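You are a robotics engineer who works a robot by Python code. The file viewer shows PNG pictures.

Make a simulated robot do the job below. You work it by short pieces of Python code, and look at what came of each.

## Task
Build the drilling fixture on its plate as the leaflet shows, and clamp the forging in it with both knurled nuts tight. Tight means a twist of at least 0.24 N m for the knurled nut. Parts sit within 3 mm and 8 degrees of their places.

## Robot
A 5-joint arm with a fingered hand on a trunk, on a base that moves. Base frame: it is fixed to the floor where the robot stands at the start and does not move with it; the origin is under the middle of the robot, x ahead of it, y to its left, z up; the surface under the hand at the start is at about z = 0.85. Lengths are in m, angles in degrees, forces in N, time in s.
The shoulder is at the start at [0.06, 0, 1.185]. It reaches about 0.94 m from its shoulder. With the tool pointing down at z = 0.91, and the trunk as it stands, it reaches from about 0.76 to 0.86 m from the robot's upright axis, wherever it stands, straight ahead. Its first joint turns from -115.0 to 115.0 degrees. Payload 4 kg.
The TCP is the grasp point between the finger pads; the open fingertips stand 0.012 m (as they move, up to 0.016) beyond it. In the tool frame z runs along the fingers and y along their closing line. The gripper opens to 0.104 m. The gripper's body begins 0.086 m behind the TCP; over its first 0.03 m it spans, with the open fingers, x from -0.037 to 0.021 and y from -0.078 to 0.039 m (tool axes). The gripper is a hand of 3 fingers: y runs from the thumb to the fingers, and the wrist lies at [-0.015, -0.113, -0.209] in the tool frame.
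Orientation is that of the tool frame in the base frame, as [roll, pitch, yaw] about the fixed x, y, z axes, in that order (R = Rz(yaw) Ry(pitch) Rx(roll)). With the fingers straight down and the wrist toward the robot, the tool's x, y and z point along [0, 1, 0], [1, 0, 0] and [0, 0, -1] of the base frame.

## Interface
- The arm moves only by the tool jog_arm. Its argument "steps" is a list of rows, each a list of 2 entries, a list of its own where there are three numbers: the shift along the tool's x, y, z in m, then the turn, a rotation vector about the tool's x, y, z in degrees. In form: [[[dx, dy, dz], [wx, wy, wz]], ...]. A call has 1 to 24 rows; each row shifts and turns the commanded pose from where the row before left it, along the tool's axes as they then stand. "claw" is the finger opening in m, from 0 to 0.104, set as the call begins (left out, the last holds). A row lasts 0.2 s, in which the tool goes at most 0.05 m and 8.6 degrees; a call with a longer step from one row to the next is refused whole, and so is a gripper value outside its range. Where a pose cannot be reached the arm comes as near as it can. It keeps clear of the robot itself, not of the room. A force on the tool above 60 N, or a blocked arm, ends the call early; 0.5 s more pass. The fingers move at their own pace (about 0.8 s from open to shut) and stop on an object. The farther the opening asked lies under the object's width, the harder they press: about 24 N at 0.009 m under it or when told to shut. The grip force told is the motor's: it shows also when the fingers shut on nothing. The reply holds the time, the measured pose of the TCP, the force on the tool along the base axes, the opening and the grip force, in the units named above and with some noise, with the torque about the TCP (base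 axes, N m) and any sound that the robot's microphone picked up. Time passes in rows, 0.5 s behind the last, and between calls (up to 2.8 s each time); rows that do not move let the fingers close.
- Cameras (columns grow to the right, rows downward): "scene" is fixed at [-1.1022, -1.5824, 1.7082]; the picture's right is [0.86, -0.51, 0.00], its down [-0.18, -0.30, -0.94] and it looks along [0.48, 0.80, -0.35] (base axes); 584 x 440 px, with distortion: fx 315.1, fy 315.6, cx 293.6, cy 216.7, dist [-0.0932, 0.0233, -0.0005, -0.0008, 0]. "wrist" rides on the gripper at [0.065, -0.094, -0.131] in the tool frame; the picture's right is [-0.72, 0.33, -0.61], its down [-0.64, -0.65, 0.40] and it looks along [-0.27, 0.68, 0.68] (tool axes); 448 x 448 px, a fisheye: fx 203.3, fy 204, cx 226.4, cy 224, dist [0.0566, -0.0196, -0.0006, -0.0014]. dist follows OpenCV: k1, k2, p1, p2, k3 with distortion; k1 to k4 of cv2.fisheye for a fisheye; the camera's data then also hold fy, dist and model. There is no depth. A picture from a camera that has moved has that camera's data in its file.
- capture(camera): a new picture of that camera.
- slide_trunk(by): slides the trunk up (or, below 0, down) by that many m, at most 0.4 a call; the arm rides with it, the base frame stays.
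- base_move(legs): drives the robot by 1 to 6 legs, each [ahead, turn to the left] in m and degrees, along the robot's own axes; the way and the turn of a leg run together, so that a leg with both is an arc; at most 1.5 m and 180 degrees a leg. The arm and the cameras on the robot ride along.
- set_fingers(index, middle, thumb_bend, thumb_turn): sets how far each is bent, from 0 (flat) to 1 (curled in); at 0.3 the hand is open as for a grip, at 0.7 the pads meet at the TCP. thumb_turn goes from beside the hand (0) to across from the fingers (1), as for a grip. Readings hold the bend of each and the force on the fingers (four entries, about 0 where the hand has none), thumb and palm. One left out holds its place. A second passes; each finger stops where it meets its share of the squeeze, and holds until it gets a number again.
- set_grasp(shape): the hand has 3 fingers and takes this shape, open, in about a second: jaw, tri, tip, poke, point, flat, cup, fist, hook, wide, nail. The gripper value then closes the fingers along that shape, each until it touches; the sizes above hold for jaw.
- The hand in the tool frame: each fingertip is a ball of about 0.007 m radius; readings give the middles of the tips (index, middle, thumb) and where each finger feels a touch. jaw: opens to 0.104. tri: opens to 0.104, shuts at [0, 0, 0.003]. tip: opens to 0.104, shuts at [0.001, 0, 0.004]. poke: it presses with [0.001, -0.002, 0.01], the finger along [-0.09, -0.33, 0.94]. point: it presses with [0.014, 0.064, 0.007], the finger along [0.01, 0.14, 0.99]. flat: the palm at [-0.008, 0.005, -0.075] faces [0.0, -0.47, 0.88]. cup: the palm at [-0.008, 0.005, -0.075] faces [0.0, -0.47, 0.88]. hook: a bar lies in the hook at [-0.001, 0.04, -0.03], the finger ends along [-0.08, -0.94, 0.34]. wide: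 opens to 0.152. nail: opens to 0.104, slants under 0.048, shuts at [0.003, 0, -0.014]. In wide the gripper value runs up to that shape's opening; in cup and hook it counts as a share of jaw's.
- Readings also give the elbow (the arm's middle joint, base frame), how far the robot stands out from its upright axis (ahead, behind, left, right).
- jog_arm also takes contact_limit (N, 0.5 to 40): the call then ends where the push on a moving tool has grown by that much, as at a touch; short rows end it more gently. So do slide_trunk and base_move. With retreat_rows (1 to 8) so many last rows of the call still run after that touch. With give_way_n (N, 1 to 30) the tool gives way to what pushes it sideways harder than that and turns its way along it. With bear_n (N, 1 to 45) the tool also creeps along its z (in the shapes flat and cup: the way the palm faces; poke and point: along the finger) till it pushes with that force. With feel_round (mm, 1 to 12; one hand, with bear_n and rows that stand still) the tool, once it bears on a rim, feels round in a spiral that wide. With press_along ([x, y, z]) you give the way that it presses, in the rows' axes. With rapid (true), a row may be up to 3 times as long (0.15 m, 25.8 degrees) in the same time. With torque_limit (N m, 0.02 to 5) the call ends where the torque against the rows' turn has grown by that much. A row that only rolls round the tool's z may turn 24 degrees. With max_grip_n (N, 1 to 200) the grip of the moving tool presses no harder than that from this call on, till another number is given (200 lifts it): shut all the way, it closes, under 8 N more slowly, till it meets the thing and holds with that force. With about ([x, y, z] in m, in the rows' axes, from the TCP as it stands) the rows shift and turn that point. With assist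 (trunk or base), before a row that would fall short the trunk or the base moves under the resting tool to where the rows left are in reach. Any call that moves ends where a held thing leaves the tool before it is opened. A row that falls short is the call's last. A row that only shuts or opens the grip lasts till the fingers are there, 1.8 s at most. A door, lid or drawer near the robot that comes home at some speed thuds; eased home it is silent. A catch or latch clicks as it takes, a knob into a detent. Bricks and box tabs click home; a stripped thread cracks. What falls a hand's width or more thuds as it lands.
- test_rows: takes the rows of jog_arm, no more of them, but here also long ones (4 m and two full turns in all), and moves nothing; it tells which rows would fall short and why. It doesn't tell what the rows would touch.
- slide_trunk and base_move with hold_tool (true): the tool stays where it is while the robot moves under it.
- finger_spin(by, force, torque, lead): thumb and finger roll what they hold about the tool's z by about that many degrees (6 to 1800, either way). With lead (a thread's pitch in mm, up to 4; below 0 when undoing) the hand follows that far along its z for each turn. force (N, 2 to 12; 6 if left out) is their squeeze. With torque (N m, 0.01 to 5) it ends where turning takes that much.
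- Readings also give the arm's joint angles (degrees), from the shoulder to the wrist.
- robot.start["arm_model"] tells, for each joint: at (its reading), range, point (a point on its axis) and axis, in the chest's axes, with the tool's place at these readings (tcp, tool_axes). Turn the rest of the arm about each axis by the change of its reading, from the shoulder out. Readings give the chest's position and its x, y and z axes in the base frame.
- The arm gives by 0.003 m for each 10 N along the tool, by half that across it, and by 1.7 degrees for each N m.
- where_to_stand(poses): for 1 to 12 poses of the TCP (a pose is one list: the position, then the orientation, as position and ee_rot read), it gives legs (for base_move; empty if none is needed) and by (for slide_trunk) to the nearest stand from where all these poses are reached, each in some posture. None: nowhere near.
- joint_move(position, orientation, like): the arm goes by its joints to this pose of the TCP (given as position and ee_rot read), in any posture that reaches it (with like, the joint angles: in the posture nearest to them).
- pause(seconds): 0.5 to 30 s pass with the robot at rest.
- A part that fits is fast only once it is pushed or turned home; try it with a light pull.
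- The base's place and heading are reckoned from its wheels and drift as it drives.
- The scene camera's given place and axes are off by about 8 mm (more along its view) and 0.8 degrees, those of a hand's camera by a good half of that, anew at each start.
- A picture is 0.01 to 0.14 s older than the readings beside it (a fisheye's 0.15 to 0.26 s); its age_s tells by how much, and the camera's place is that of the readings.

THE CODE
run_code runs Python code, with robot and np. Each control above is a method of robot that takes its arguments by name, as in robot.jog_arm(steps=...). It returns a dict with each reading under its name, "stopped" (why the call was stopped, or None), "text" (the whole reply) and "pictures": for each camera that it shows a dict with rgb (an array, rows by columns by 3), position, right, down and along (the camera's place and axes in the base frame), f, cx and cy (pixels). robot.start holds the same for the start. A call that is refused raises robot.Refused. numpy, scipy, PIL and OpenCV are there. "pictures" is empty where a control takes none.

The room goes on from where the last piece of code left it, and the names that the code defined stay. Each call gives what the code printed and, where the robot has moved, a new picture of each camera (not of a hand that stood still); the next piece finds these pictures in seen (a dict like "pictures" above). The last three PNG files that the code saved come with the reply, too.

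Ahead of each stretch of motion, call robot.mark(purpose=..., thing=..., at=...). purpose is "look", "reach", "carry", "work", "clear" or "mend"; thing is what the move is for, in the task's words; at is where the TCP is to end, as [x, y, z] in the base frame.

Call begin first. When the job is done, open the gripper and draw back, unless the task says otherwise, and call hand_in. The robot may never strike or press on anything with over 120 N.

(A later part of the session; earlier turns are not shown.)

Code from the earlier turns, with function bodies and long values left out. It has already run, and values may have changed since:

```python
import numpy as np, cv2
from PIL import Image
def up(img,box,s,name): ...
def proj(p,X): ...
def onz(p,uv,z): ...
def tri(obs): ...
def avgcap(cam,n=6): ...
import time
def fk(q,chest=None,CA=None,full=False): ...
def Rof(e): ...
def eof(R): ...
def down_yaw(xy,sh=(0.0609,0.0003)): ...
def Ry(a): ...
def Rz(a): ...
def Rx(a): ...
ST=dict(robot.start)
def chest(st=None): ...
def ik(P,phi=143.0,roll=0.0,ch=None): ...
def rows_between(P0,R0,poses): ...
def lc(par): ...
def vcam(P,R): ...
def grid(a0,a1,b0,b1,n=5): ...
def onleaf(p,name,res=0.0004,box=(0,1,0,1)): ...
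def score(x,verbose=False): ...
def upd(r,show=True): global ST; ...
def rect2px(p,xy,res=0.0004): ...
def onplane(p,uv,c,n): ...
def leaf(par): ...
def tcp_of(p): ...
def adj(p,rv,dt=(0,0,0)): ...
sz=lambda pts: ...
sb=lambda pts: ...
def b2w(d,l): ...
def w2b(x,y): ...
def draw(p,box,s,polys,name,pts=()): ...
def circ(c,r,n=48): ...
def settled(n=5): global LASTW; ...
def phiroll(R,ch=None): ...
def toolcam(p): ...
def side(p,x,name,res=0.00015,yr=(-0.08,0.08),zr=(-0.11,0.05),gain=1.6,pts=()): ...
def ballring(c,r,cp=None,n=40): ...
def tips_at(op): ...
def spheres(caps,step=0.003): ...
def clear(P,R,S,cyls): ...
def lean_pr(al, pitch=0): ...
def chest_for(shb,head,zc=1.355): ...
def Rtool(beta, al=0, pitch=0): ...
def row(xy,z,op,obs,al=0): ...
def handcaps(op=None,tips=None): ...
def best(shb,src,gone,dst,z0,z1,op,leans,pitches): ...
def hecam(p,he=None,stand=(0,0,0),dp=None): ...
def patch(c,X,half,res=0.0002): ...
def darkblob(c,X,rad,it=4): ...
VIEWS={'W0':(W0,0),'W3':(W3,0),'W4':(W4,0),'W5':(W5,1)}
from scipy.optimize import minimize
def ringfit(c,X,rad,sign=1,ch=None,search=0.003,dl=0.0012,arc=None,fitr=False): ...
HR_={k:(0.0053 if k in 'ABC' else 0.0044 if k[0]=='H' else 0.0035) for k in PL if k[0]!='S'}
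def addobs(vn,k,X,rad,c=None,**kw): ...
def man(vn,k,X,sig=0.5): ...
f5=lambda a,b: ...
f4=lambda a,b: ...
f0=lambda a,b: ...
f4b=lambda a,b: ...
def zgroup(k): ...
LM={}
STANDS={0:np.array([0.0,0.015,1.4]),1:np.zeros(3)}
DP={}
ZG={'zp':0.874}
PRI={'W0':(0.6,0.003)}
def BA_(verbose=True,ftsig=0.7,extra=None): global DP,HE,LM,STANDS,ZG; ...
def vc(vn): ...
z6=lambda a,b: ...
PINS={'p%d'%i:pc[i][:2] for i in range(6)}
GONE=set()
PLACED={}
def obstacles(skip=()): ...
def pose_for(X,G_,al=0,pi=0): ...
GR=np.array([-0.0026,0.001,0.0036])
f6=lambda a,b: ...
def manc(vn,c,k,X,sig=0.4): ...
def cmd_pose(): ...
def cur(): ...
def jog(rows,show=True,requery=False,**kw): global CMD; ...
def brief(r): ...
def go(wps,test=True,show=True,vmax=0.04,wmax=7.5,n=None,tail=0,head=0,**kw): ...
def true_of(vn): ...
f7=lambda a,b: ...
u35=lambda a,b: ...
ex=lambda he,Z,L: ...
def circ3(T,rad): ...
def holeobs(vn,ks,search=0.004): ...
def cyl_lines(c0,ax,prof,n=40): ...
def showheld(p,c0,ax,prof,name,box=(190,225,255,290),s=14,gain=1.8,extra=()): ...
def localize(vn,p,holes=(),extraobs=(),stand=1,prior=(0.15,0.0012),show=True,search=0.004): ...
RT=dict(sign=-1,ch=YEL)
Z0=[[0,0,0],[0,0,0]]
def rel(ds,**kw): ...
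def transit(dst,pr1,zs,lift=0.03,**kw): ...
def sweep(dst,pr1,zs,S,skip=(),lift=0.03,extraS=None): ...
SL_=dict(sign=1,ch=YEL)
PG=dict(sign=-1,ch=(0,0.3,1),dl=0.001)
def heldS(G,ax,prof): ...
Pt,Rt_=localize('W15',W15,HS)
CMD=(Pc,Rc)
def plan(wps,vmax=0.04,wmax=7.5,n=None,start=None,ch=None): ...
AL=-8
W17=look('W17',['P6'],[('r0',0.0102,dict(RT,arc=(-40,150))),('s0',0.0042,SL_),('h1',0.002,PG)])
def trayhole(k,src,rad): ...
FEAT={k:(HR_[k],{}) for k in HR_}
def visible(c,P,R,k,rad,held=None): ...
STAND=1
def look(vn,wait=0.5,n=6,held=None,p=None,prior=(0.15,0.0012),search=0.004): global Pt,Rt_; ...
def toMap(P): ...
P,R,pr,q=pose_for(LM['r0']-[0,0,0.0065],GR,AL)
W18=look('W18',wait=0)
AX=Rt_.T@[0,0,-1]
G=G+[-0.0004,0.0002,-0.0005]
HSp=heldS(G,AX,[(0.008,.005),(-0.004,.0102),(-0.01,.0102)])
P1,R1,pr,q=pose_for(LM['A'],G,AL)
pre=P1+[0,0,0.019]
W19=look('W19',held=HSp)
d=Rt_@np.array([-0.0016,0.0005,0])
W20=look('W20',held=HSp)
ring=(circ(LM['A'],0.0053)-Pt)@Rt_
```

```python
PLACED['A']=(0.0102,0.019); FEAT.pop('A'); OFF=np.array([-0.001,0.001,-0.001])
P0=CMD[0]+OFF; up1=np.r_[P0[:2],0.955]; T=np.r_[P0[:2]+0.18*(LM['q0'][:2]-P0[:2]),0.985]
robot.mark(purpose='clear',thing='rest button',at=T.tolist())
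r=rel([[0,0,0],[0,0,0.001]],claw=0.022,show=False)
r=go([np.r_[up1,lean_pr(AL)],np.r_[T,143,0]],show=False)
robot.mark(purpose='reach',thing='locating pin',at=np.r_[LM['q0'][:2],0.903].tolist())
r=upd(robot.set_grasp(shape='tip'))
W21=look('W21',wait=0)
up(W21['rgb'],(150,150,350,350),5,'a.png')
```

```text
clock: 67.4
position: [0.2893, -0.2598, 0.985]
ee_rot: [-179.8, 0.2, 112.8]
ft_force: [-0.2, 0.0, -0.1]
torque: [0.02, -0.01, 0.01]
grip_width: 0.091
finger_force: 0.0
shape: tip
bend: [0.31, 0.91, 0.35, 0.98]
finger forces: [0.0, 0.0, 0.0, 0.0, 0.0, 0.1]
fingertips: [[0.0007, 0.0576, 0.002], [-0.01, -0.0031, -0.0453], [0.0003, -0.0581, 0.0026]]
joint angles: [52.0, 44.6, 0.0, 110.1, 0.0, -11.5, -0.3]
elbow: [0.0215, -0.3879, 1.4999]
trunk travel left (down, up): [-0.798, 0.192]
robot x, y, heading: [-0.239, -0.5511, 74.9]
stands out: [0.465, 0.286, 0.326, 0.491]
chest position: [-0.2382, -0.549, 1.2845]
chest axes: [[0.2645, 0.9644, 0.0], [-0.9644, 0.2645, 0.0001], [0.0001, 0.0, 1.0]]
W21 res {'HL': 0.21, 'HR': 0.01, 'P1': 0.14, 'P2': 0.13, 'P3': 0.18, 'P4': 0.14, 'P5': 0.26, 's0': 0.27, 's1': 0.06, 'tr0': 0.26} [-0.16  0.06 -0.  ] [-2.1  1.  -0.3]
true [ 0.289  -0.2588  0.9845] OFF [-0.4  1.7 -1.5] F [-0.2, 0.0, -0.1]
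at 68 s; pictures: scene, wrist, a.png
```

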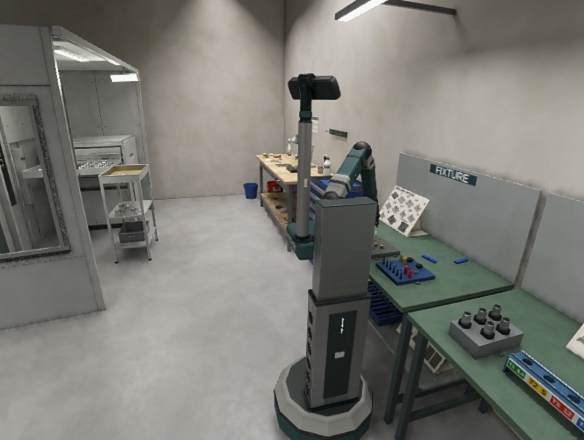

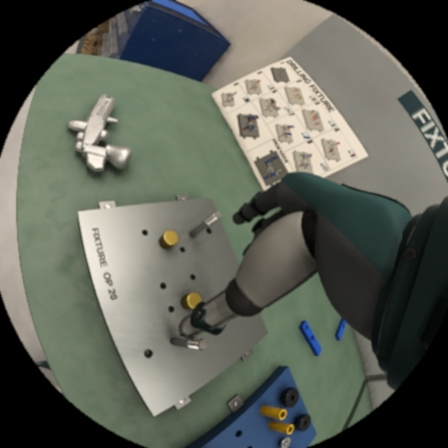

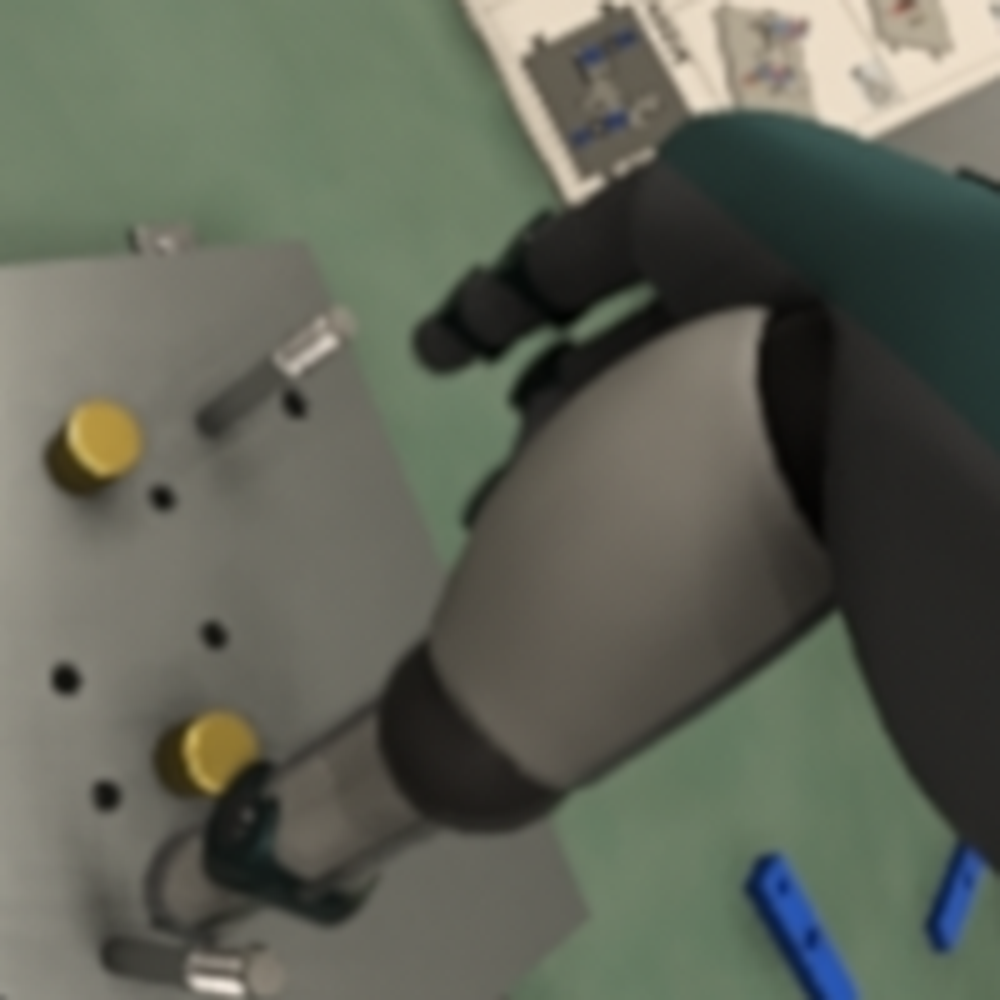

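```python
def handcaps(op=None,tips=None,shape=None):
    shape=shape or ST['shape']
    T=tips_at(op) if tips is None else np.array(tips); caps=[]
    if shape in('tip','nail') and tips is None: T[0][0]=0.001
    for j,(t,m,b) in enumerate([(T[0],np.array([0.013,0.031,-0.070]),0.013),(T[1],np.array([-0.009,0.031,-0.070]),0.019)]):
        if j==1 and shape in('tip','nail'):
            pip=np.array([-0.0095,0.021,-0.025]); dip=np.array([-0.01,-0.002,-0.025]); t=np.array([-0.01,-0.003,-0.045])
        else:
            d=t-m; n=np.array([0,d[2],-d[1]]); n/=np.linalg.norm(n); pip=m+.50*d+b*n; dip=m+.79*d+b*.66*n
        caps+=[(m,pip,.0092),(pip,dip,.0085),(dip,t,.007)]
    m=np.array([0.007,-0.032,-0.088]); t=T[2]; d=t-m; n=np.array([0,-d[2],d[1]]); n/=np.linalg.norm(n)
    mcp=m+.42*d+.009*n; ip=m+.74*d+.007*n
    caps+=[(m,m+.15*d,.015),(m,mcp,.011),(mcp,ip,.009),(ip,t,.0075)]
    caps+=[(np.array([x,0.025,-0.075]),np.array([x,-0.06,-0.122]),.013) for x in(0.011,-0.002,-0.015)]
    return caps
def zgroup(k): return 'zp' if k in HR_ or k[0]=='c' else 'zS' if k[0]=='S' else 'z'+k[0]
for vn in list(VIEWS):
    if vn not in PRI: PRI[vn]=(0.12,0.0012)
PRI['W13']=(0.15,0.003); PRI['W7']=(0.12,0.0006)
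t0=time.time(); BA_(extra=ex,ftsig=1.3); print(time.time()-t0)
for k,i in zip(PINS,range(6)): PINS[k]=LM['q%d'%i][:2]
GP=np.array([0.0006,0,0.0036]); S16=spheres(handcaps(0.016))
for hg in(0.028,):
  for al in(-25,-20,-15,-10,0,10,15,20,25):
    out=[]
    for k in['P%d'%i for i in range(1,7)]:
        P,R,pr,q=pose_for(LM[k]+[0,0,hg],GP,al,0); c=clear(P,R,S16,obstacles()); out.append('%s %.0f %s'%(k,c[0]*1e3,c[1]))
    for k,sk in[('p0',[]),('p1',['p0']),('p5',[])]:
        P,R,pr,q=pose_for(np.r_[PINS[k],ZG['zt']+hg],GP,al,0); c=clear(P,R,S16,obstacles([k]+sk)); out.append('%s %.0f %s'%(k,c[0]*1e3,c[1]))
    print(hg,al,' | '.join(out))
```

```text
cost 82.80809578174345 624 HE [0.0484 0.3803 0.0429] [-5.3163  0.3576  0.0256] sd [0.0746 0.0803 0.1197] [0.5529 0.6922 0.8093]
{1: array([0., 0., 0.]), 0: array([0.0085, 0.0076, 1.2237])} {'zS': 0.9442, 'zh': 0.9206, 'zn': 0.8911, 'zp': 0.8768, 'zq': 0.9125, 'zr': 0.8907, 'zs': 0.9105, 'zt': 0.8715, 'zw': 0.8832} [0.0013 0.0012 0.0011 0.0009 0.0013 0.0009 0.0009 0.0007 0.0011]
W0 27 rms 0.25 max 0.68 SRt [0.   0.34 0.09] [-4.4  1.1  1.7]
W3 5 rms 0.32 max 0.46 cTL [-0.04 -0.12  0.08] [ 2.2 -2.1  0.3]
W4 21 rms 0.25 max 0.59 cTR [0.05 0.01 0.09] [-1.2  1.7  0.8]
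W5 29 rms 0.31 max 0.79 SRt [ 0.06 -0.02 -0.02] [ 0.8 -1.9  0.1]
W6 20 rms 0.24 max 0.57 w0 [-0.1   0.04  0.02] [0.9 0.6 0.7]
W7 18 rms 0.30 max 0.63 cTR [ 0.01  0.05 -0.01] [ 0.6  0.1 -0.2]
W8 7 rms 0.21 max 0.38 r2 [ 0.05 -0.08  0.01] [ 0.2  0.3 -0.2]
W9 14 rms 0.12 max 0.28 HR [-0.07  0.06 -0.04] [-0.5 -1.1  1. ]
W10 10 rms 0.19 max 0.52 HR [ 0.05  0.   -0.04] [0.2 1.7 0.5]
W11 8 rms 0.05 max 0.07 B [-0.    0.01  0.01] [0.2 0.3 0.2]
W12 8 rms 0.11 max 0.17 P3 [ 0.03  0.04 -0.06] [-0.6 -0.3 -1.3]
W13 8 rms 0.19 max 0.44 r1 [ 0.12 -0.02  0.05] [1.5 1.3 3.2]
W14 5 rms 0.10 max 0.13 s0 [-0.03 -0.02 -0.05] [-0.3 -0.6  0.8]
W15 7 rms 0.12 max 0.17 P3 [ 0.02 -0.04  0.01] [-0.1  0.4  0.4]
W16 7 rms 0.09 max 0.13 P3 [-0.01  0.   -0.01] [-1.1  0.7 -0. ]
W17 13 rms 0.11 max 0.18 P5 [ 0.04 -0.04 -0.08] [ 0.1 -0.8 -0.2]
W18 9 rms 0.10 max 0.20 P5 [-0.03  0.02  0.05] [-1.   0.  -0.1]
W19 6 rms 0.15 max 0.23 P5 [ 0.04  0.01 -0.01] [-0.2 -0.1 -1.7]
W20 6 rms 0.11 max 0.15 P1 [-0.02  0.01  0.  ] [-0.3  0.4 -1.6]
W21 10 rms 0.13 max 0.23 P5 [-0.11 -0.01  0.  ] [-0.7 -0.6  0.6]
5.989209413528442
0.028 -25 P1 13 A | P2 6 SLt | P3 7 B | P4 17 B | P5 5 SRt | P6 4 C | p0 15 p1 | p1 16 p2 | p5 14 h0
0.028 -20 P1 15 A | P2 2 SLt | P3 7 B | P4 19 B | P5 6 SRt | P6 3 C | p0 16 p1 | p1 17 p2 | p5 13 h0
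0.028 -15 P1 16 A | P2 -2 SLt | P3 7 B | P4 20 B | P5 6 B | P6 3 C | p0 18 p1 | p1 19 p2 | p5 14 h0
0.028 -10 P1 17 A | P2 -6 SLt | P3 7 B | P4 21 A | P5 5 B | P6 3 C | p0 19 p1 | p1 21 p2 | p5 12 h1
0.028 0 P1 17 A | P2 -8 SLt | P3 7 B | P4 25 A | P5 3 B | P6 2 C | p0 16 p1 | p1 16 p2 | p5 8 h1
0.028 10 P1 14 A | P2 -7 SLt | P3 9 B | P4 22 B | P5 2 B | P6 3 C | p0 11 p1 | p1 11 p2 | p5 13 h1
0.028 15 P1 12 A | P2 -2 SLt | P3 11 B | P4 21 B | P5 2 B | P6 3 C | p0 8 p1 | p1 8 p2 | p5 17 h1
0.028 20 P1 11 A | P2 2 SLt | P3 12 B | P4 19 B | P5 2 B | P6 4 C | p0 5 p1 | p1 4 p2 | p5 16 p4
0.028 25 P1 10 A | P2 5 A | P3 13 B | P4 18 B | P5 2 B | P6 5 C | p0 2 p1 | p1 1 p2 | p5 15 p4
at 68 s; pictures: none, as the robot has not moved
```

```python
for k in 'ABC': LM['R'+k]=LM[k]+[0,0,ZG['zr']-ZG['zt']]; FEAT['R'+k]=(0.0102,RT)
ZG['zR']=LM['RA'][2]
for vn,ks in dict(W19='BC',W20='BC',W21='A',W17='C',W13='C').items():
    for k in ks: print(vn,k,(addobs(vn,'R'+k,LM['R'+k],0.0102,c=vc(vn),**RT)[0]-LM['R'+k]).round(4))
BA_(False,extra=ex,ftsig=1.3); print({k:LM['R'+k]-LM[k] for k in 'ABC'})
OFF=true_of('W21')[0]-CMD[0]; print(OFF); OFF=np.array([-0.0003,0.0,-0.0008])
HG=0.029; AL=0
P,R,pr,q=pose_for(np.r_[PINS['p0'],ZG['zt']+HG],GP,AL); pre=P+[0,0,0.018]
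m=(CMD[0]+pre)/2
r=go([np.r_[m[:2],0.985,pr],np.r_[pre[:2],0.945,pr],np.r_[pre,pr]],claw=0.018)
W22=look('W22'); print('err',pre-Pt)
def pinlines(B,ax): return cyl_lines(B,-np.asarray(ax),[(0,.0065),(0.013,.0065),(0.013,.004),(0.034,.004),(0.041,.0013)])
draw(vc('W22'),(150,210,290,350),7,[(L,(0,255,255)) for k in PINS for L in pinlines(np.r_[PINS[k],ZG['zt']],[0,0,-1])],'a.png')
```

```text
W19 B [ 0.0002 -0.0001  0.    ]
W19 C [ 0.0002 -0.0008  0.    ]
W20 B [0.0003 0.     0.    ]
W20 C [ 0.0002 -0.0008  0.    ]
W21 A [-0.      0.0002  0.    ]
W17 C [ 0.0003 -0.0004  0.    ]
W13 C [ 0.0004 -0.0003  0.    ]
{'A': array([-0.0002,  0.0002,  0.0194]), 'B': array([0.0001, 0.0001, 0.0194]), 'C': array([ 0.    , -0.0006,  0.0194])}
[ 0.001   0.0001 -0.0005]
clock: 73.2 | position: [0.1739, -0.4878, 0.9209] | ft_force: [0.4, -0.2, -0.7] | torque: [-0.02, -0.02, 0.0] | grip_width: 0.0166 | finger_force: 0.0 | bend: [0.63, 0.93, 0.64, 1.0] | finger forces: [0.0, 0.1, 0.0, 0.0, 0.0, 0.0] | fingertips: [[0.0001, 0.0147, 0.0042], [-0.0083, -0.003, -0.0468], [-0.0001, -0.017, 0.0029]] | rot [179.9, 0.1, 88.7] | cmd [ 0.1741 -0.4876  0.9229]
W22 res {'HL': 0.0, 'HR': 0.13, 'P1': 0.07, 'P2': 0.04, 'P4': 0.11, 'P5': 0.18, 'P6': 0.07, 'h0': 0.09, 'h1': 0.11} [0.   0.02 0.04] [-1.5 -0.1  0.4]
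true [ 0.1739 -0.4883  0.9216] OFF [-0.2 -0.6 -1.3] F [0.2, -0.1, 0.7]
err [-0.0001  0.0006  0.0005]
at 74 s; pictures: scene, wrist, a.png
```

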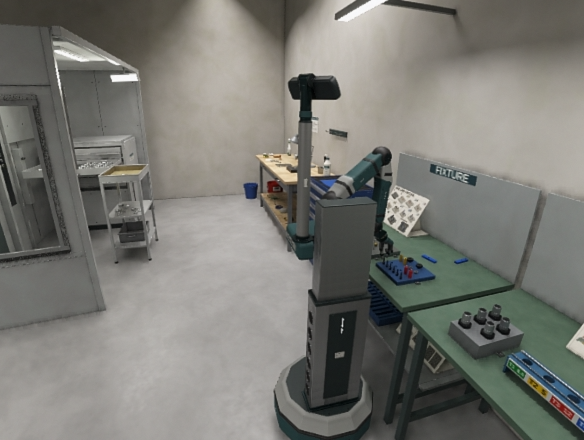

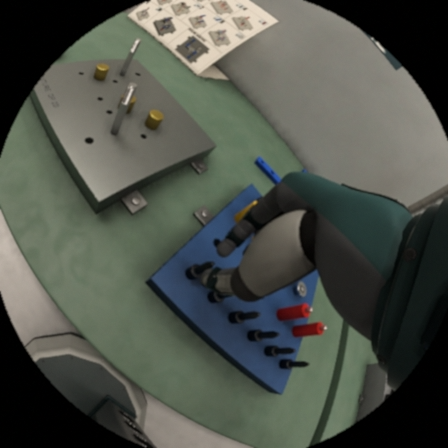

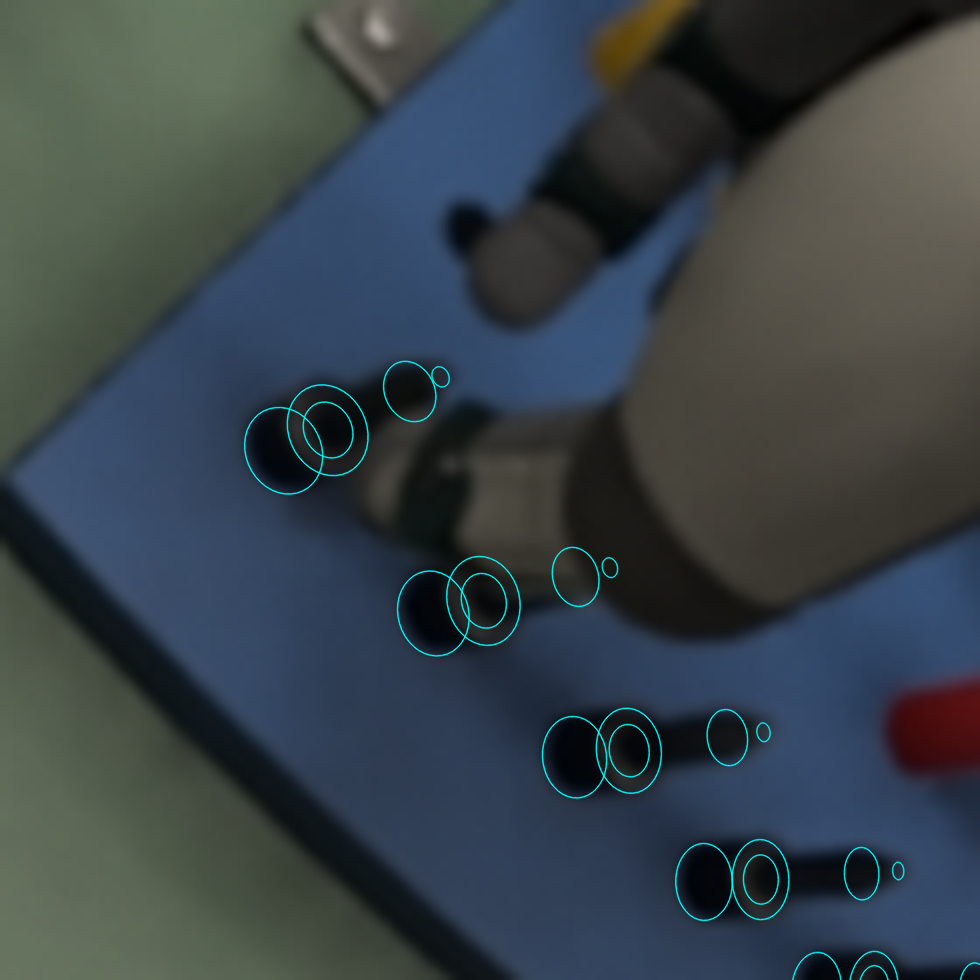

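```python
GP=np.array([0.0001,-0.0004,0.0036]); OFF=Pt-CMD[0]
P,R,pr,q=pose_for(np.r_[PINS['p0'],ZG['zt']+HG],GP,AL)
r=go([np.r_[P,pr]],vmax=0.007,tail=1)
r=jog([Z0]*3,claw=0.0,max_grip_n=12)
W23=look('W23',wait=0); G=Rt_.T@(np.r_[PINS['p0'],ZG['zt']]-Pt); AX=Rt_.T@[0,0,-1]; print('shoulder in tool',G,AX)
PINP=[(0,.0065),(-0.013,.0065),(-0.034,.004),(-0.041,.0013)]
showheld(W23,G,AX,PINP,'a.png',box=(180,225,255,300),s=12)
```

```text
clock: 74.7 | position: [0.1741, -0.4881, 0.9056] | ft_force: [0.6, -0.5, 0.7] | torque: [-0.01, 0.0, 0.0] | grip_width: 0.0166 | finger_force: 0.1 | bend: [0.63, 0.93, 0.64, 1.0] | finger forces: [0.0, 0.0, 0.0, 0.1, 0.0, 0.1] | fingertips: [[0.0001, 0.0147, 0.0042], [-0.0083, -0.003, -0.0468], [-0.0001, -0.017, 0.0029]] | rot [179.9, 0.1, 88.7] | cmd [ 0.1745 -0.4865  0.9053]
clock: 76.4 | position: [0.1746, -0.488, 0.9057] | ft_force: [-0.3, 0.1, -1.2] | mean force: [0.22, 0.08, 0.23] | torque: [-0.02, 0.0, 0.03] | grip_width: 0.0019 | finger_force: 12.0 | bend: [0.68, 0.98, 0.69, 1.0] | finger forces: [11.4, 0.1, 0.0, 0.0, 11.2, 0.0] | fingertips: [[0.0018, 0.0089, 0.0043], [-0.009, -0.0035, -0.0546], [0.0003, -0.0085, 0.0026]] | touch: [[0.001, 0.004, 0.0042], -, [0.0005, -0.003, 0.0029]] | rot [179.9, 0.1, 88.7] | cmd [ 0.1745 -0.4865  0.9053]
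W23 res {'HL': 0.08, 'HR': 0.13, 'P1': 0.15, 'P2': 0.07, 'P4': 0.22, 'P5': 0.08, 'P6': 0.05, 'h0': 0.11, 'h1': 0.13} [ 0.02 -0.02  0.  ] [-0.9  0.1 -0.2]
true [ 0.1733 -0.4876  0.9047] OFF [-1.1 -1.1 -0.6] F [-0.3, 0.1, -1.2]
shoulder in tool [0.0007 0.0005 0.0332] [0.0017 0.0011 1.    ]
at 76 s; pictures: scene, wrist, a.png
```

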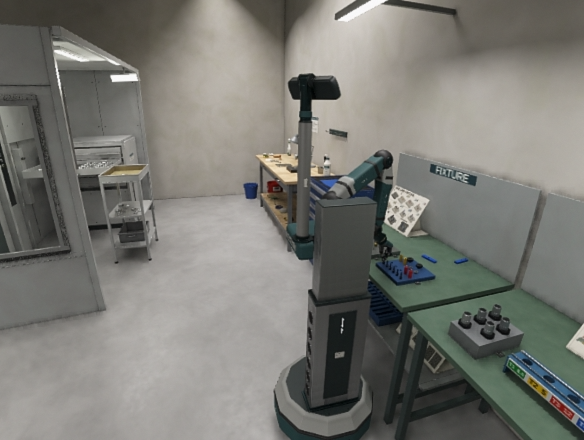

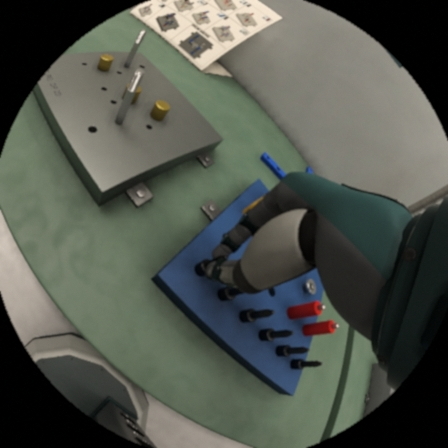

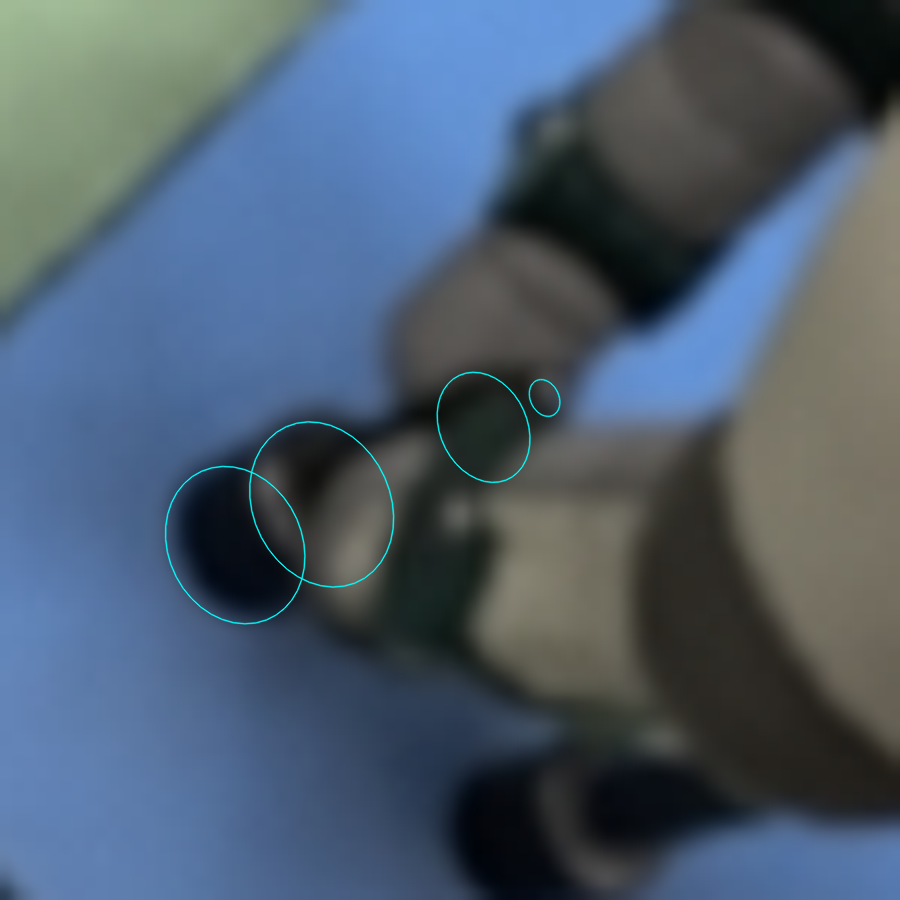

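```python
def carry(src,dst,al,zs,hov,prof,lift=0.035,thing='locating pin',op=0.004,dry=False):
    global HSp,OFF,P1,pr
    GONE.add(src); HSp=heldS(G,AX,prof); OFF=np.array([-0.0005,0.0,-0.0012])
    P1,R1,pr,q=pose_for(LM[dst],G,al); pre=P1+[0,0,hov]
    s=sweep(pre,pr,zs,spheres(handcaps(op)),[],lift=lift,extraS=HSp); print('sweep',s)
    if dry: return
    assert s[0]>2
    robot.mark(purpose='carry',thing=thing,at=P1.tolist())
    transit(pre,pr,zs,lift=lift)
PINS_=[(0.009,.003),(0.004,.003),(-0.003,.0065),(-0.009,.0065),(-0.018,.004),(-0.026,.004),(-0.034,.004)]
carry('p0','P4',0,1.0,0.019,PINS_); trayhole('tq0','q0',0.0036)
W24=look('W24',held=HSp); print('hole in tool',Rt_.T@(LM['P4']-Pt),'want',G+AX*0.019)
ring=(circ(LM['P4'],0.0035)-Pt)@Rt_
PINP=[(0.012,0.003),(0,.0065),(-0.013,.0065),(-0.034,.004),(-0.041,.0013)]
showheld(W24,G,AX,PINP,'a.png',box=(175,230,245,300),s=13,gain=1.4,extra=[(ring,(255,0,0))])
up(W24['rgb'],(175,230,245,300),13,'b.png')
```

```text
sweep (np.float64(15.1), 'SRt', 37)
clock: 79.6 | position: [0.2841, -0.2588, 0.9292] | ft_force: [0.8, -0.1, -0.5] | torque: [0.0, 0.03, -0.01] | grip_width: 0.0024 | finger_force: 12.4 | bend: [0.68, 1.0, 0.69, 1.0] | finger forces: [11.2, 0.0, 0.0, 0.0, 11.2, 0.0] | fingertips: [[0.0023, 0.0076, 0.0039], [-0.0087, -0.0024, -0.059], [0.0009, -0.0093, 0.0029]] | touch: [[0.0025, 0.0043, 0.0035], -, [0.0027, -0.0031, 0.0032]] | rot [179.9, 0.2, 113.2] | cmd [ 0.2822 -0.2582  0.9302]
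W24 res {'HR': 0.03, 'P1': 0.07, 'P2': 0.13, 'P4': 0.18, 'P5': 0.18, 's0': 0.04} [-0.01  0.    0.08] [ 0.  -0.1 -0.5]
true [ 0.2838 -0.2586  0.9292] OFF [ 1.7 -0.5 -1. ] F [-0.4, -0.6, -0.8]
hole in tool [ 0.0021 -0.0012  0.0524] want [0.0007 0.0006 0.0522]
at 80 s; pictures: scene, wrist, a.png, b.png
```

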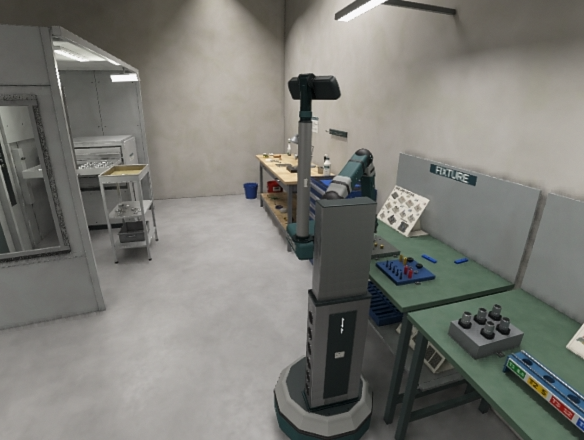

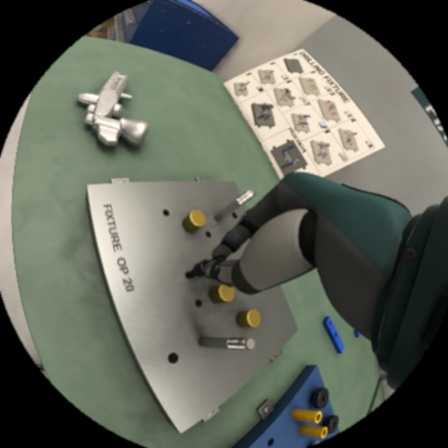

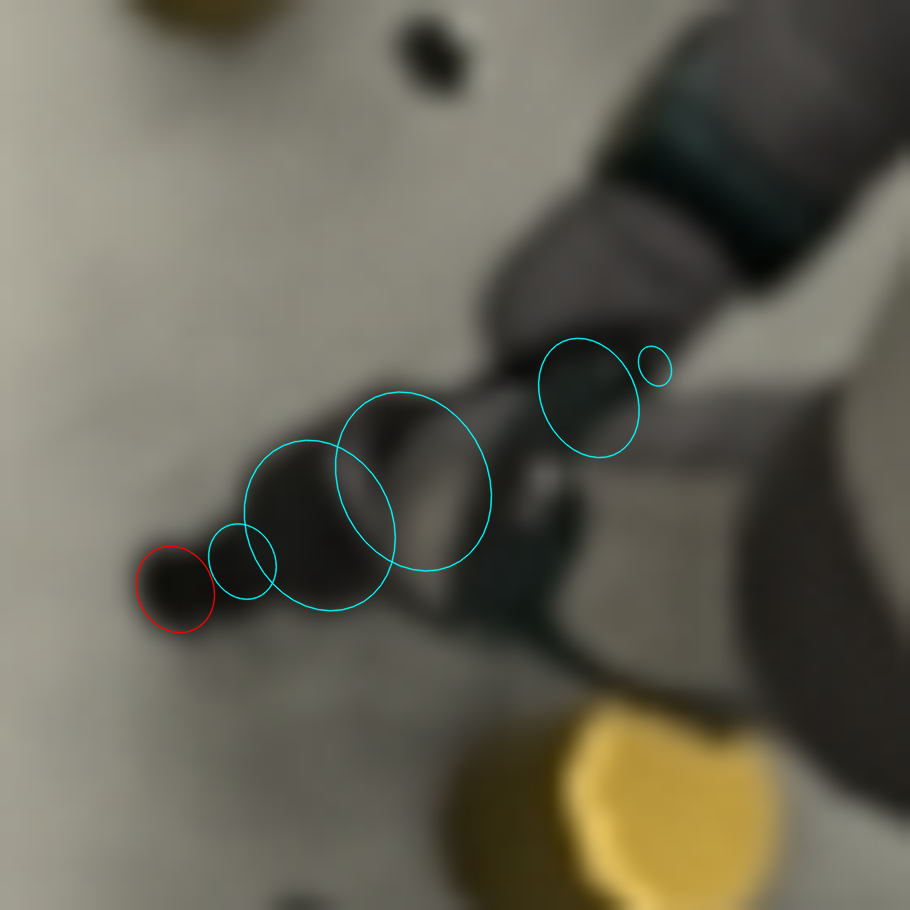

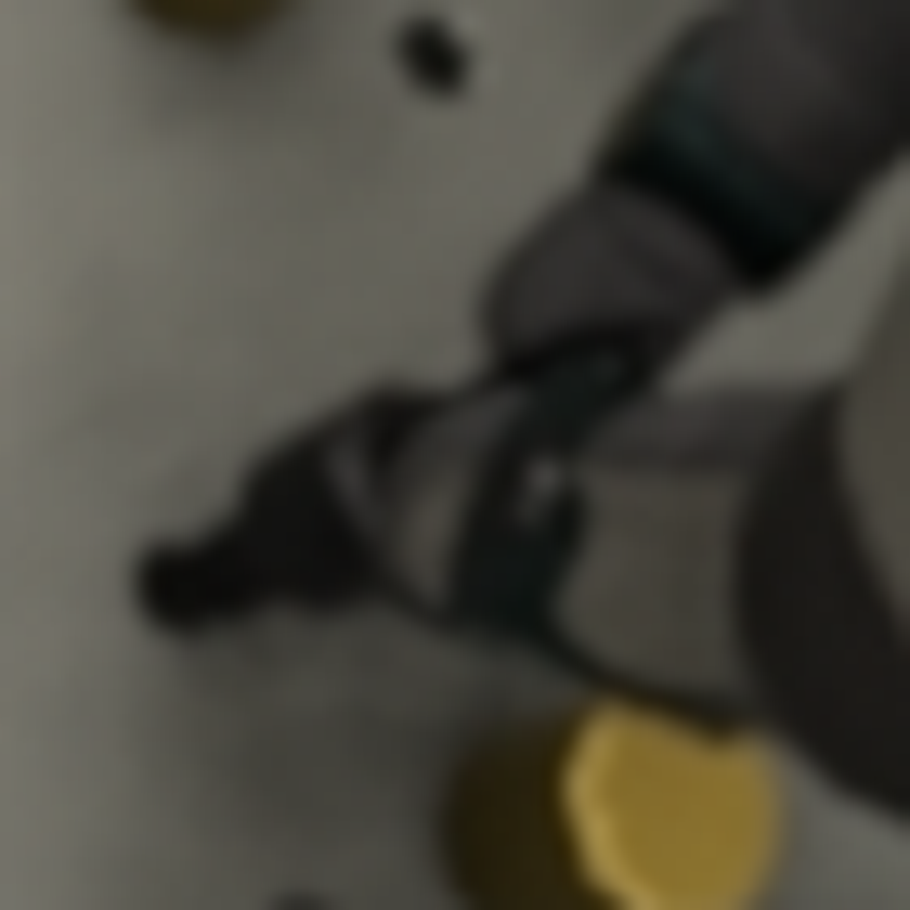

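```python
from scipy.ndimage import gaussian_filter
def rmask(q,parts,box,ss=8):
    m=np.zeros(((box[3]-box[1])*ss,(box[2]-box[0])*ss),np.uint8)
    for X in parts:
        uv=((proj(q,X)+.5-np.array(box[:2]))*ss-.5); hull=cv2.convexHull((uv*16).astype(np.int32)); cv2.fillConvexPoly(m,hull,255,cv2.LINE_AA,4)
    return m.reshape(box[3]-box[1],ss,box[2]-box[0],ss).mean((1,3))/255
def pinparts(B,ax,L=0.0125,rs=0.003,rc=0.0065):
    c=cyl_lines(B,ax,[(L,rs-0.0006),(L-0.001,rs),(0,rs),(0,rc),(-0.013,rc)],24); return [np.r_[c[0],c[1],c[2]],np.r_[c[3],c[4]]]
def fitpin(p,G,AX,holes,free=False,name='a.png',L0=0.0125):
    q=hecam(toolcam(p)); grip=G-AX*((G[2]-0.0036)/AX[2]); Lg=np.linalg.norm(G-grip); uv=proj(q,G)[0]
    box=(int(uv[0])-20,int(uv[1])-16,int(uv[0])+12,int(uv[1])+18); I=p['rgbf'][box[1]:box[3],box[0]:box[2]].mean(2)
    HP_=[(circ(LM[k],HR_[k],24)-Pt)@Rt_ for k in holes]
    S=spheres(handcaps(tips=ST['fingertips'])[:10],0.003); hand=rmask(q,[ballring(s[:3],s[3]+0.0012,q['position'],16) for s in S]+cyl_lines(G,AX,[(-0.0125,0.0072)]),box)
    m0=rmask(q,pinparts(G,AX,L0),box); reg=(cv2.dilate((m0>.3).astype(np.uint8),cv2.getStructuringElement(cv2.MORPH_ELLIPSE,(9,9)))>0)&(gaussian_filter(hand,0.8)<0.15)
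    yy,xx=np.mgrid[:I.shape[0],:I.shape[1]]; xx=(xx-16)/10; yy=(yy-16)/10
    def pose(x):
        B=G+np.array([x[0],x[1],0])*1e-3; a=B-grip; a/=np.linalg.norm(a); return grip+a*Lg,a
    def res(x,full=False):
        B,a=pose(x); m=gaussian_filter(rmask(q,pinparts(B,a,*( (x[2]*1e-3,x[3]*1e-3,x[4]*1e-3) if free else (L0,RS,RC)))+HP_,box),x[5] if free else BLUR)
        A=np.stack([m]+[(1-m)*b for b in(np.ones_like(xx),xx,yy,xx*yy,xx*xx,yy*yy)],-1); co=np.linalg.lstsq(A[reg],I[reg],rcond=None)[0]
        return (A@co) if full else (A[reg]@co-I[reg])
    x0=np.r_[0,0,L0*1e3,3,6.5,0.9] if free else np.zeros(2)
    r=minimize(lambda x:np.sum(np.sqrt(res(x)**2+9)),x0,method='Nelder-Mead',options=dict(initial_simplex=np.r_[[x0],x0+np.eye(len(x0))*(0.6 if free else 1.0)],xatol=0.02,fatol=0.05,maxiter=600))
    B,a=pose(r.x); M=res(r.x,True); print('pin fit',r.x.round(2),'rms',np.sqrt(np.mean(res(r.x)**2)).round(2))
    Image.fromarray(np.clip(np.c_[I,np.where(reg,M,I*.6),128+3*(M-I)*reg]*1.6,0,255).astype(np.uint8)).resize((3*I.shape[1]*10,I.shape[0]*10),Image.BICUBIC).save(name)
    return B,a
RS,RC,BLUR=0.003,0.0065,0.9
B,a=fitpin(W24,G,AX,['P4','P5'],free=True); print(B,a)
B,a=fitpin(W24,G,AX,['P4','P5'],name='b.png'); print(B,a)
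```

```text
pin fit [-0.09 -0.41 17.28  3.68  6.78  1.  ] rms 2.52
[0.0006 0.0001 0.0332] [-0.0013 -0.0125  0.9999]
pin fit [ 0.42 -0.94] rms 4.52
[ 0.0011 -0.0004  0.0332] [ 0.016  -0.0306  0.9994]
at 80 s; pictures: a.png, b.png
```

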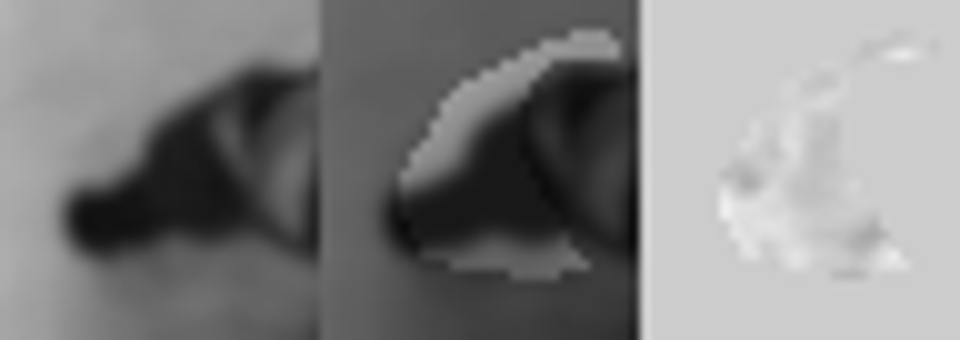

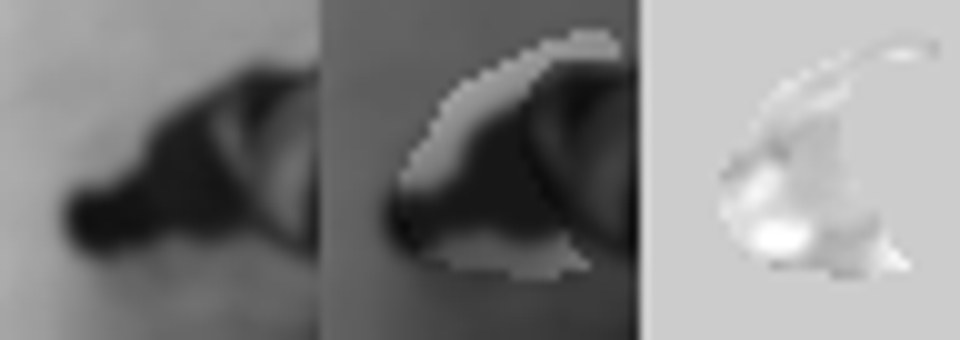

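```python
RS,RC,BLUR,LS=0.0035,0.0067,1.0,0.015
def corr(dst,B,a,L):
    """level shift that puts the end of the held shank over the hole"""
    E=Pt+Rt_@(B+a*L); d=LM[dst]-E; print('end above plate %.1f mm, shift'%(-d[2]*1e3),(d[:2]*1e3).round(1)); return np.r_[d[:2],0],-d[2]
B,a=fitpin(W24,G,AX,['P4','P5'],L0=LS); d,hh=corr('P4',B,a,LS)
r=rel([d,[0,0,-0.001]]+[[0,0,-0.003]]*8,contact_limit=4)
W25=look('W25',held=HSp); print('hole in tool',Rt_.T@(LM['P4']-Pt),'seat',G)
ring=(circ(LM['P4'],0.0035)-Pt)@Rt_
showheld(W25,G,AX,PINP[1:],'a.png',box=(175,230,245,300),s=13,gain=1.4,extra=[(ring,(255,0,0))])
```

```text
pin fit [ 0.06 -0.62] rms 2.96
end above plate 4.2 mm, shift [-1.3  0.9]
clock: 81.8 | position: [0.2818, -0.2571, 0.9241] | ft_force: [0.2, -1.4, 1.6] | torque: [-0.02, 0.03, 0.02] | grip_width: 0.0026 | finger_force: 12.1 | bend: [0.68, 1.0, 0.69, 1.0] | finger forces: [11.7, 0.2, 0.0, 0.0, 11.6, 0.1] | fingertips: [[0.0023, 0.0076, 0.0039], [-0.0087, -0.0024, -0.059], [0.0009, -0.0093, 0.0029]] | touch: [[0.0021, 0.0035, 0.0044], -, [0.0024, -0.0023, 0.0027]] | stopped in row 6: the force on the tool changed by as much as was asked; the commanded pose now lies on the row's line, as far along as the tool got | rot [179.9, -0.1, 113.3] | cmd [ 0.2815 -0.2575  0.9249]
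W25 res {'HR': 0.05, 'P1': 0.03, 'P2': 0.08, 'P5': 0.09, 's0': 0.03} [ 0.05 -0.02 -0.  ] [1.5 0.7 0.4]
true [ 0.2814 -0.2571  0.9237] OFF [-0.1  0.4 -1.3] F [-0.1, -0.2, 0.4]
hole in tool [-0.0004  0.0005  0.0469] seat [0.0007 0.0005 0.0332]
at 82 s; pictures: scene, wrist, a.png
```

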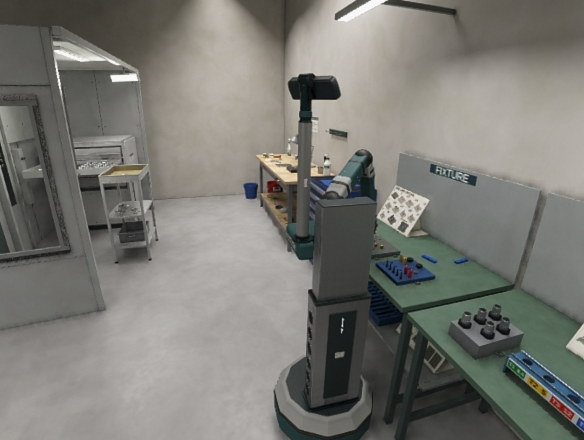

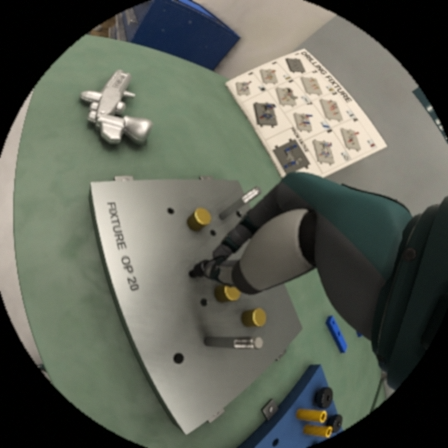

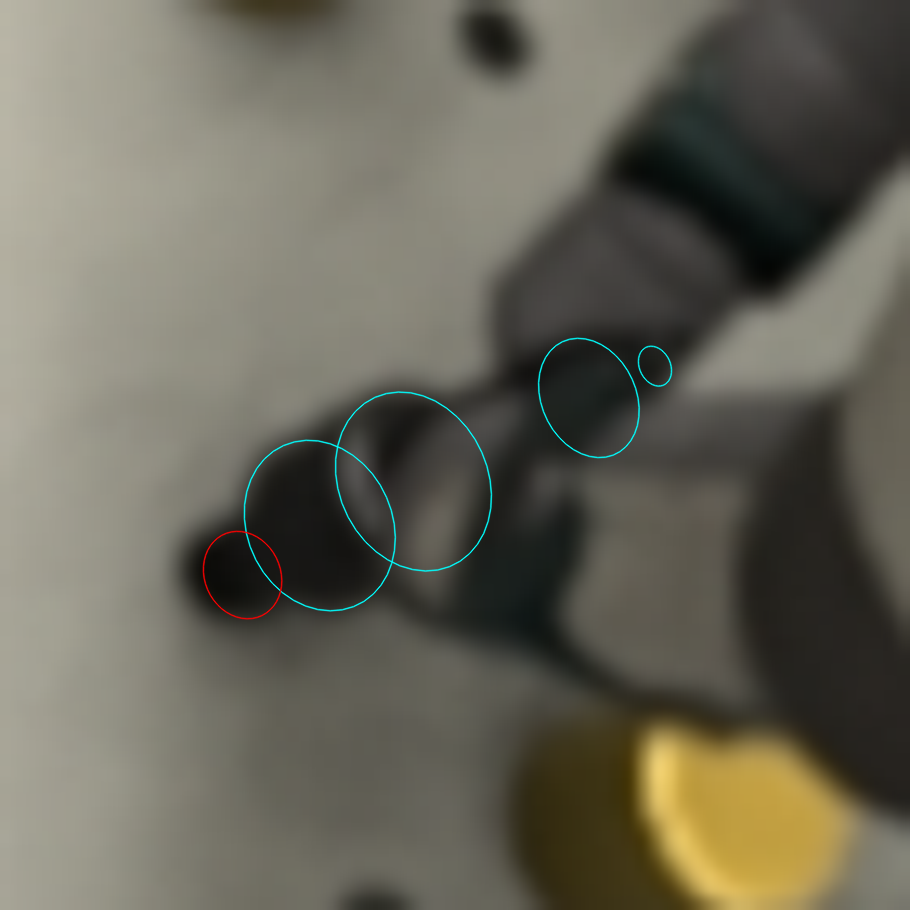

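```python
LS=0.014
B,a=fitpin(W25,G,AX,['P4','P5'],L0=LS); d,hh=corr('P4',B,a,LS); print(B,a,Rt_.T@d)
B2,a2=fitpin(W24,G,AX,['P5'],L0=LS,name='b.png') if False else (None,None)
```

```text
pin fit [ 0.44 -1.21] rms 4.78
end above plate -0.3 mm, shift [ 2.2 -0.9]
[ 0.0011 -0.0007  0.0332] [ 0.0166 -0.0395  0.9991] [-0.0017  0.0017 -0.    ]
at 82 s; pictures: a.png
```

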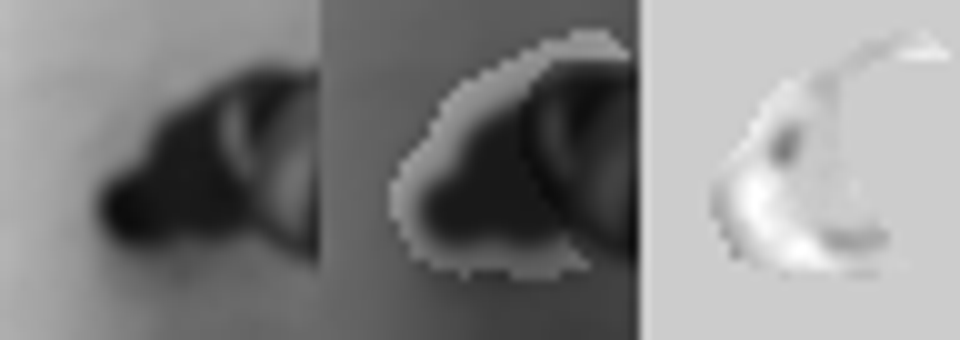

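```python
d=d*0.8
r=rel([d*.4+[0,0,0.0015],d*.6]+[[0,0,-0.003]]*7,contact_limit=4)
W26=look('W26',held=HSp); print('hole in tool',Rt_.T@(LM['P4']-Pt),'seat',G)
ring=(circ(LM['P4'],0.0035)-Pt)@Rt_
showheld(W26,G,AX,PINP[1:],'a.png',box=(175,230,245,300),s=13,gain=1.4,extra=[(ring,(255,0,0))])
```

```text
clock: 84.8 | position: [0.2836, -0.2581, 0.9093] | ft_force: [-0.6, 0.8, 0.9] | torque: [-0.03, 0.0, 0.01] | grip_width: 0.0036 | finger_force: 12.0 | bend: [0.69, 1.0, 0.69, 1.0] | finger forces: [12.1, 0.0, 0.0, 0.0, 12.7, 0.1] | fingertips: [[0.0015, 0.0082, 0.0044], [-0.0087, -0.0024, -0.059], [0.0009, -0.0093, 0.0029]] | touch: [[0.0017, 0.0045, 0.0049], -, [0.0007, -0.0044, 0.0022]] | stopped in row 9: the force on the tool changed by as much as was asked; the commanded pose now lies on the row's line, as far along as the tool got | rot [-179.9, 0.1, 113.2] | cmd [ 0.2832 -0.2582  0.9091]
W26 res {'HR': 0.03, 'P1': 0.22, 'P5': 0.23, 's0': 0.09} [ 0.05 -0.01  0.02] [1.1 0.4 0.1]
true [ 0.2833 -0.2577  0.9088] OFF [ 0.1  0.5 -0.3] F [-1.1, -0.3, 1.4]
hole in tool [ 0.0009 -0.0011  0.032 ] seat [0.0007 0.0005 0.0332]
at 85 s; pictures: scene, wrist, a.png
```

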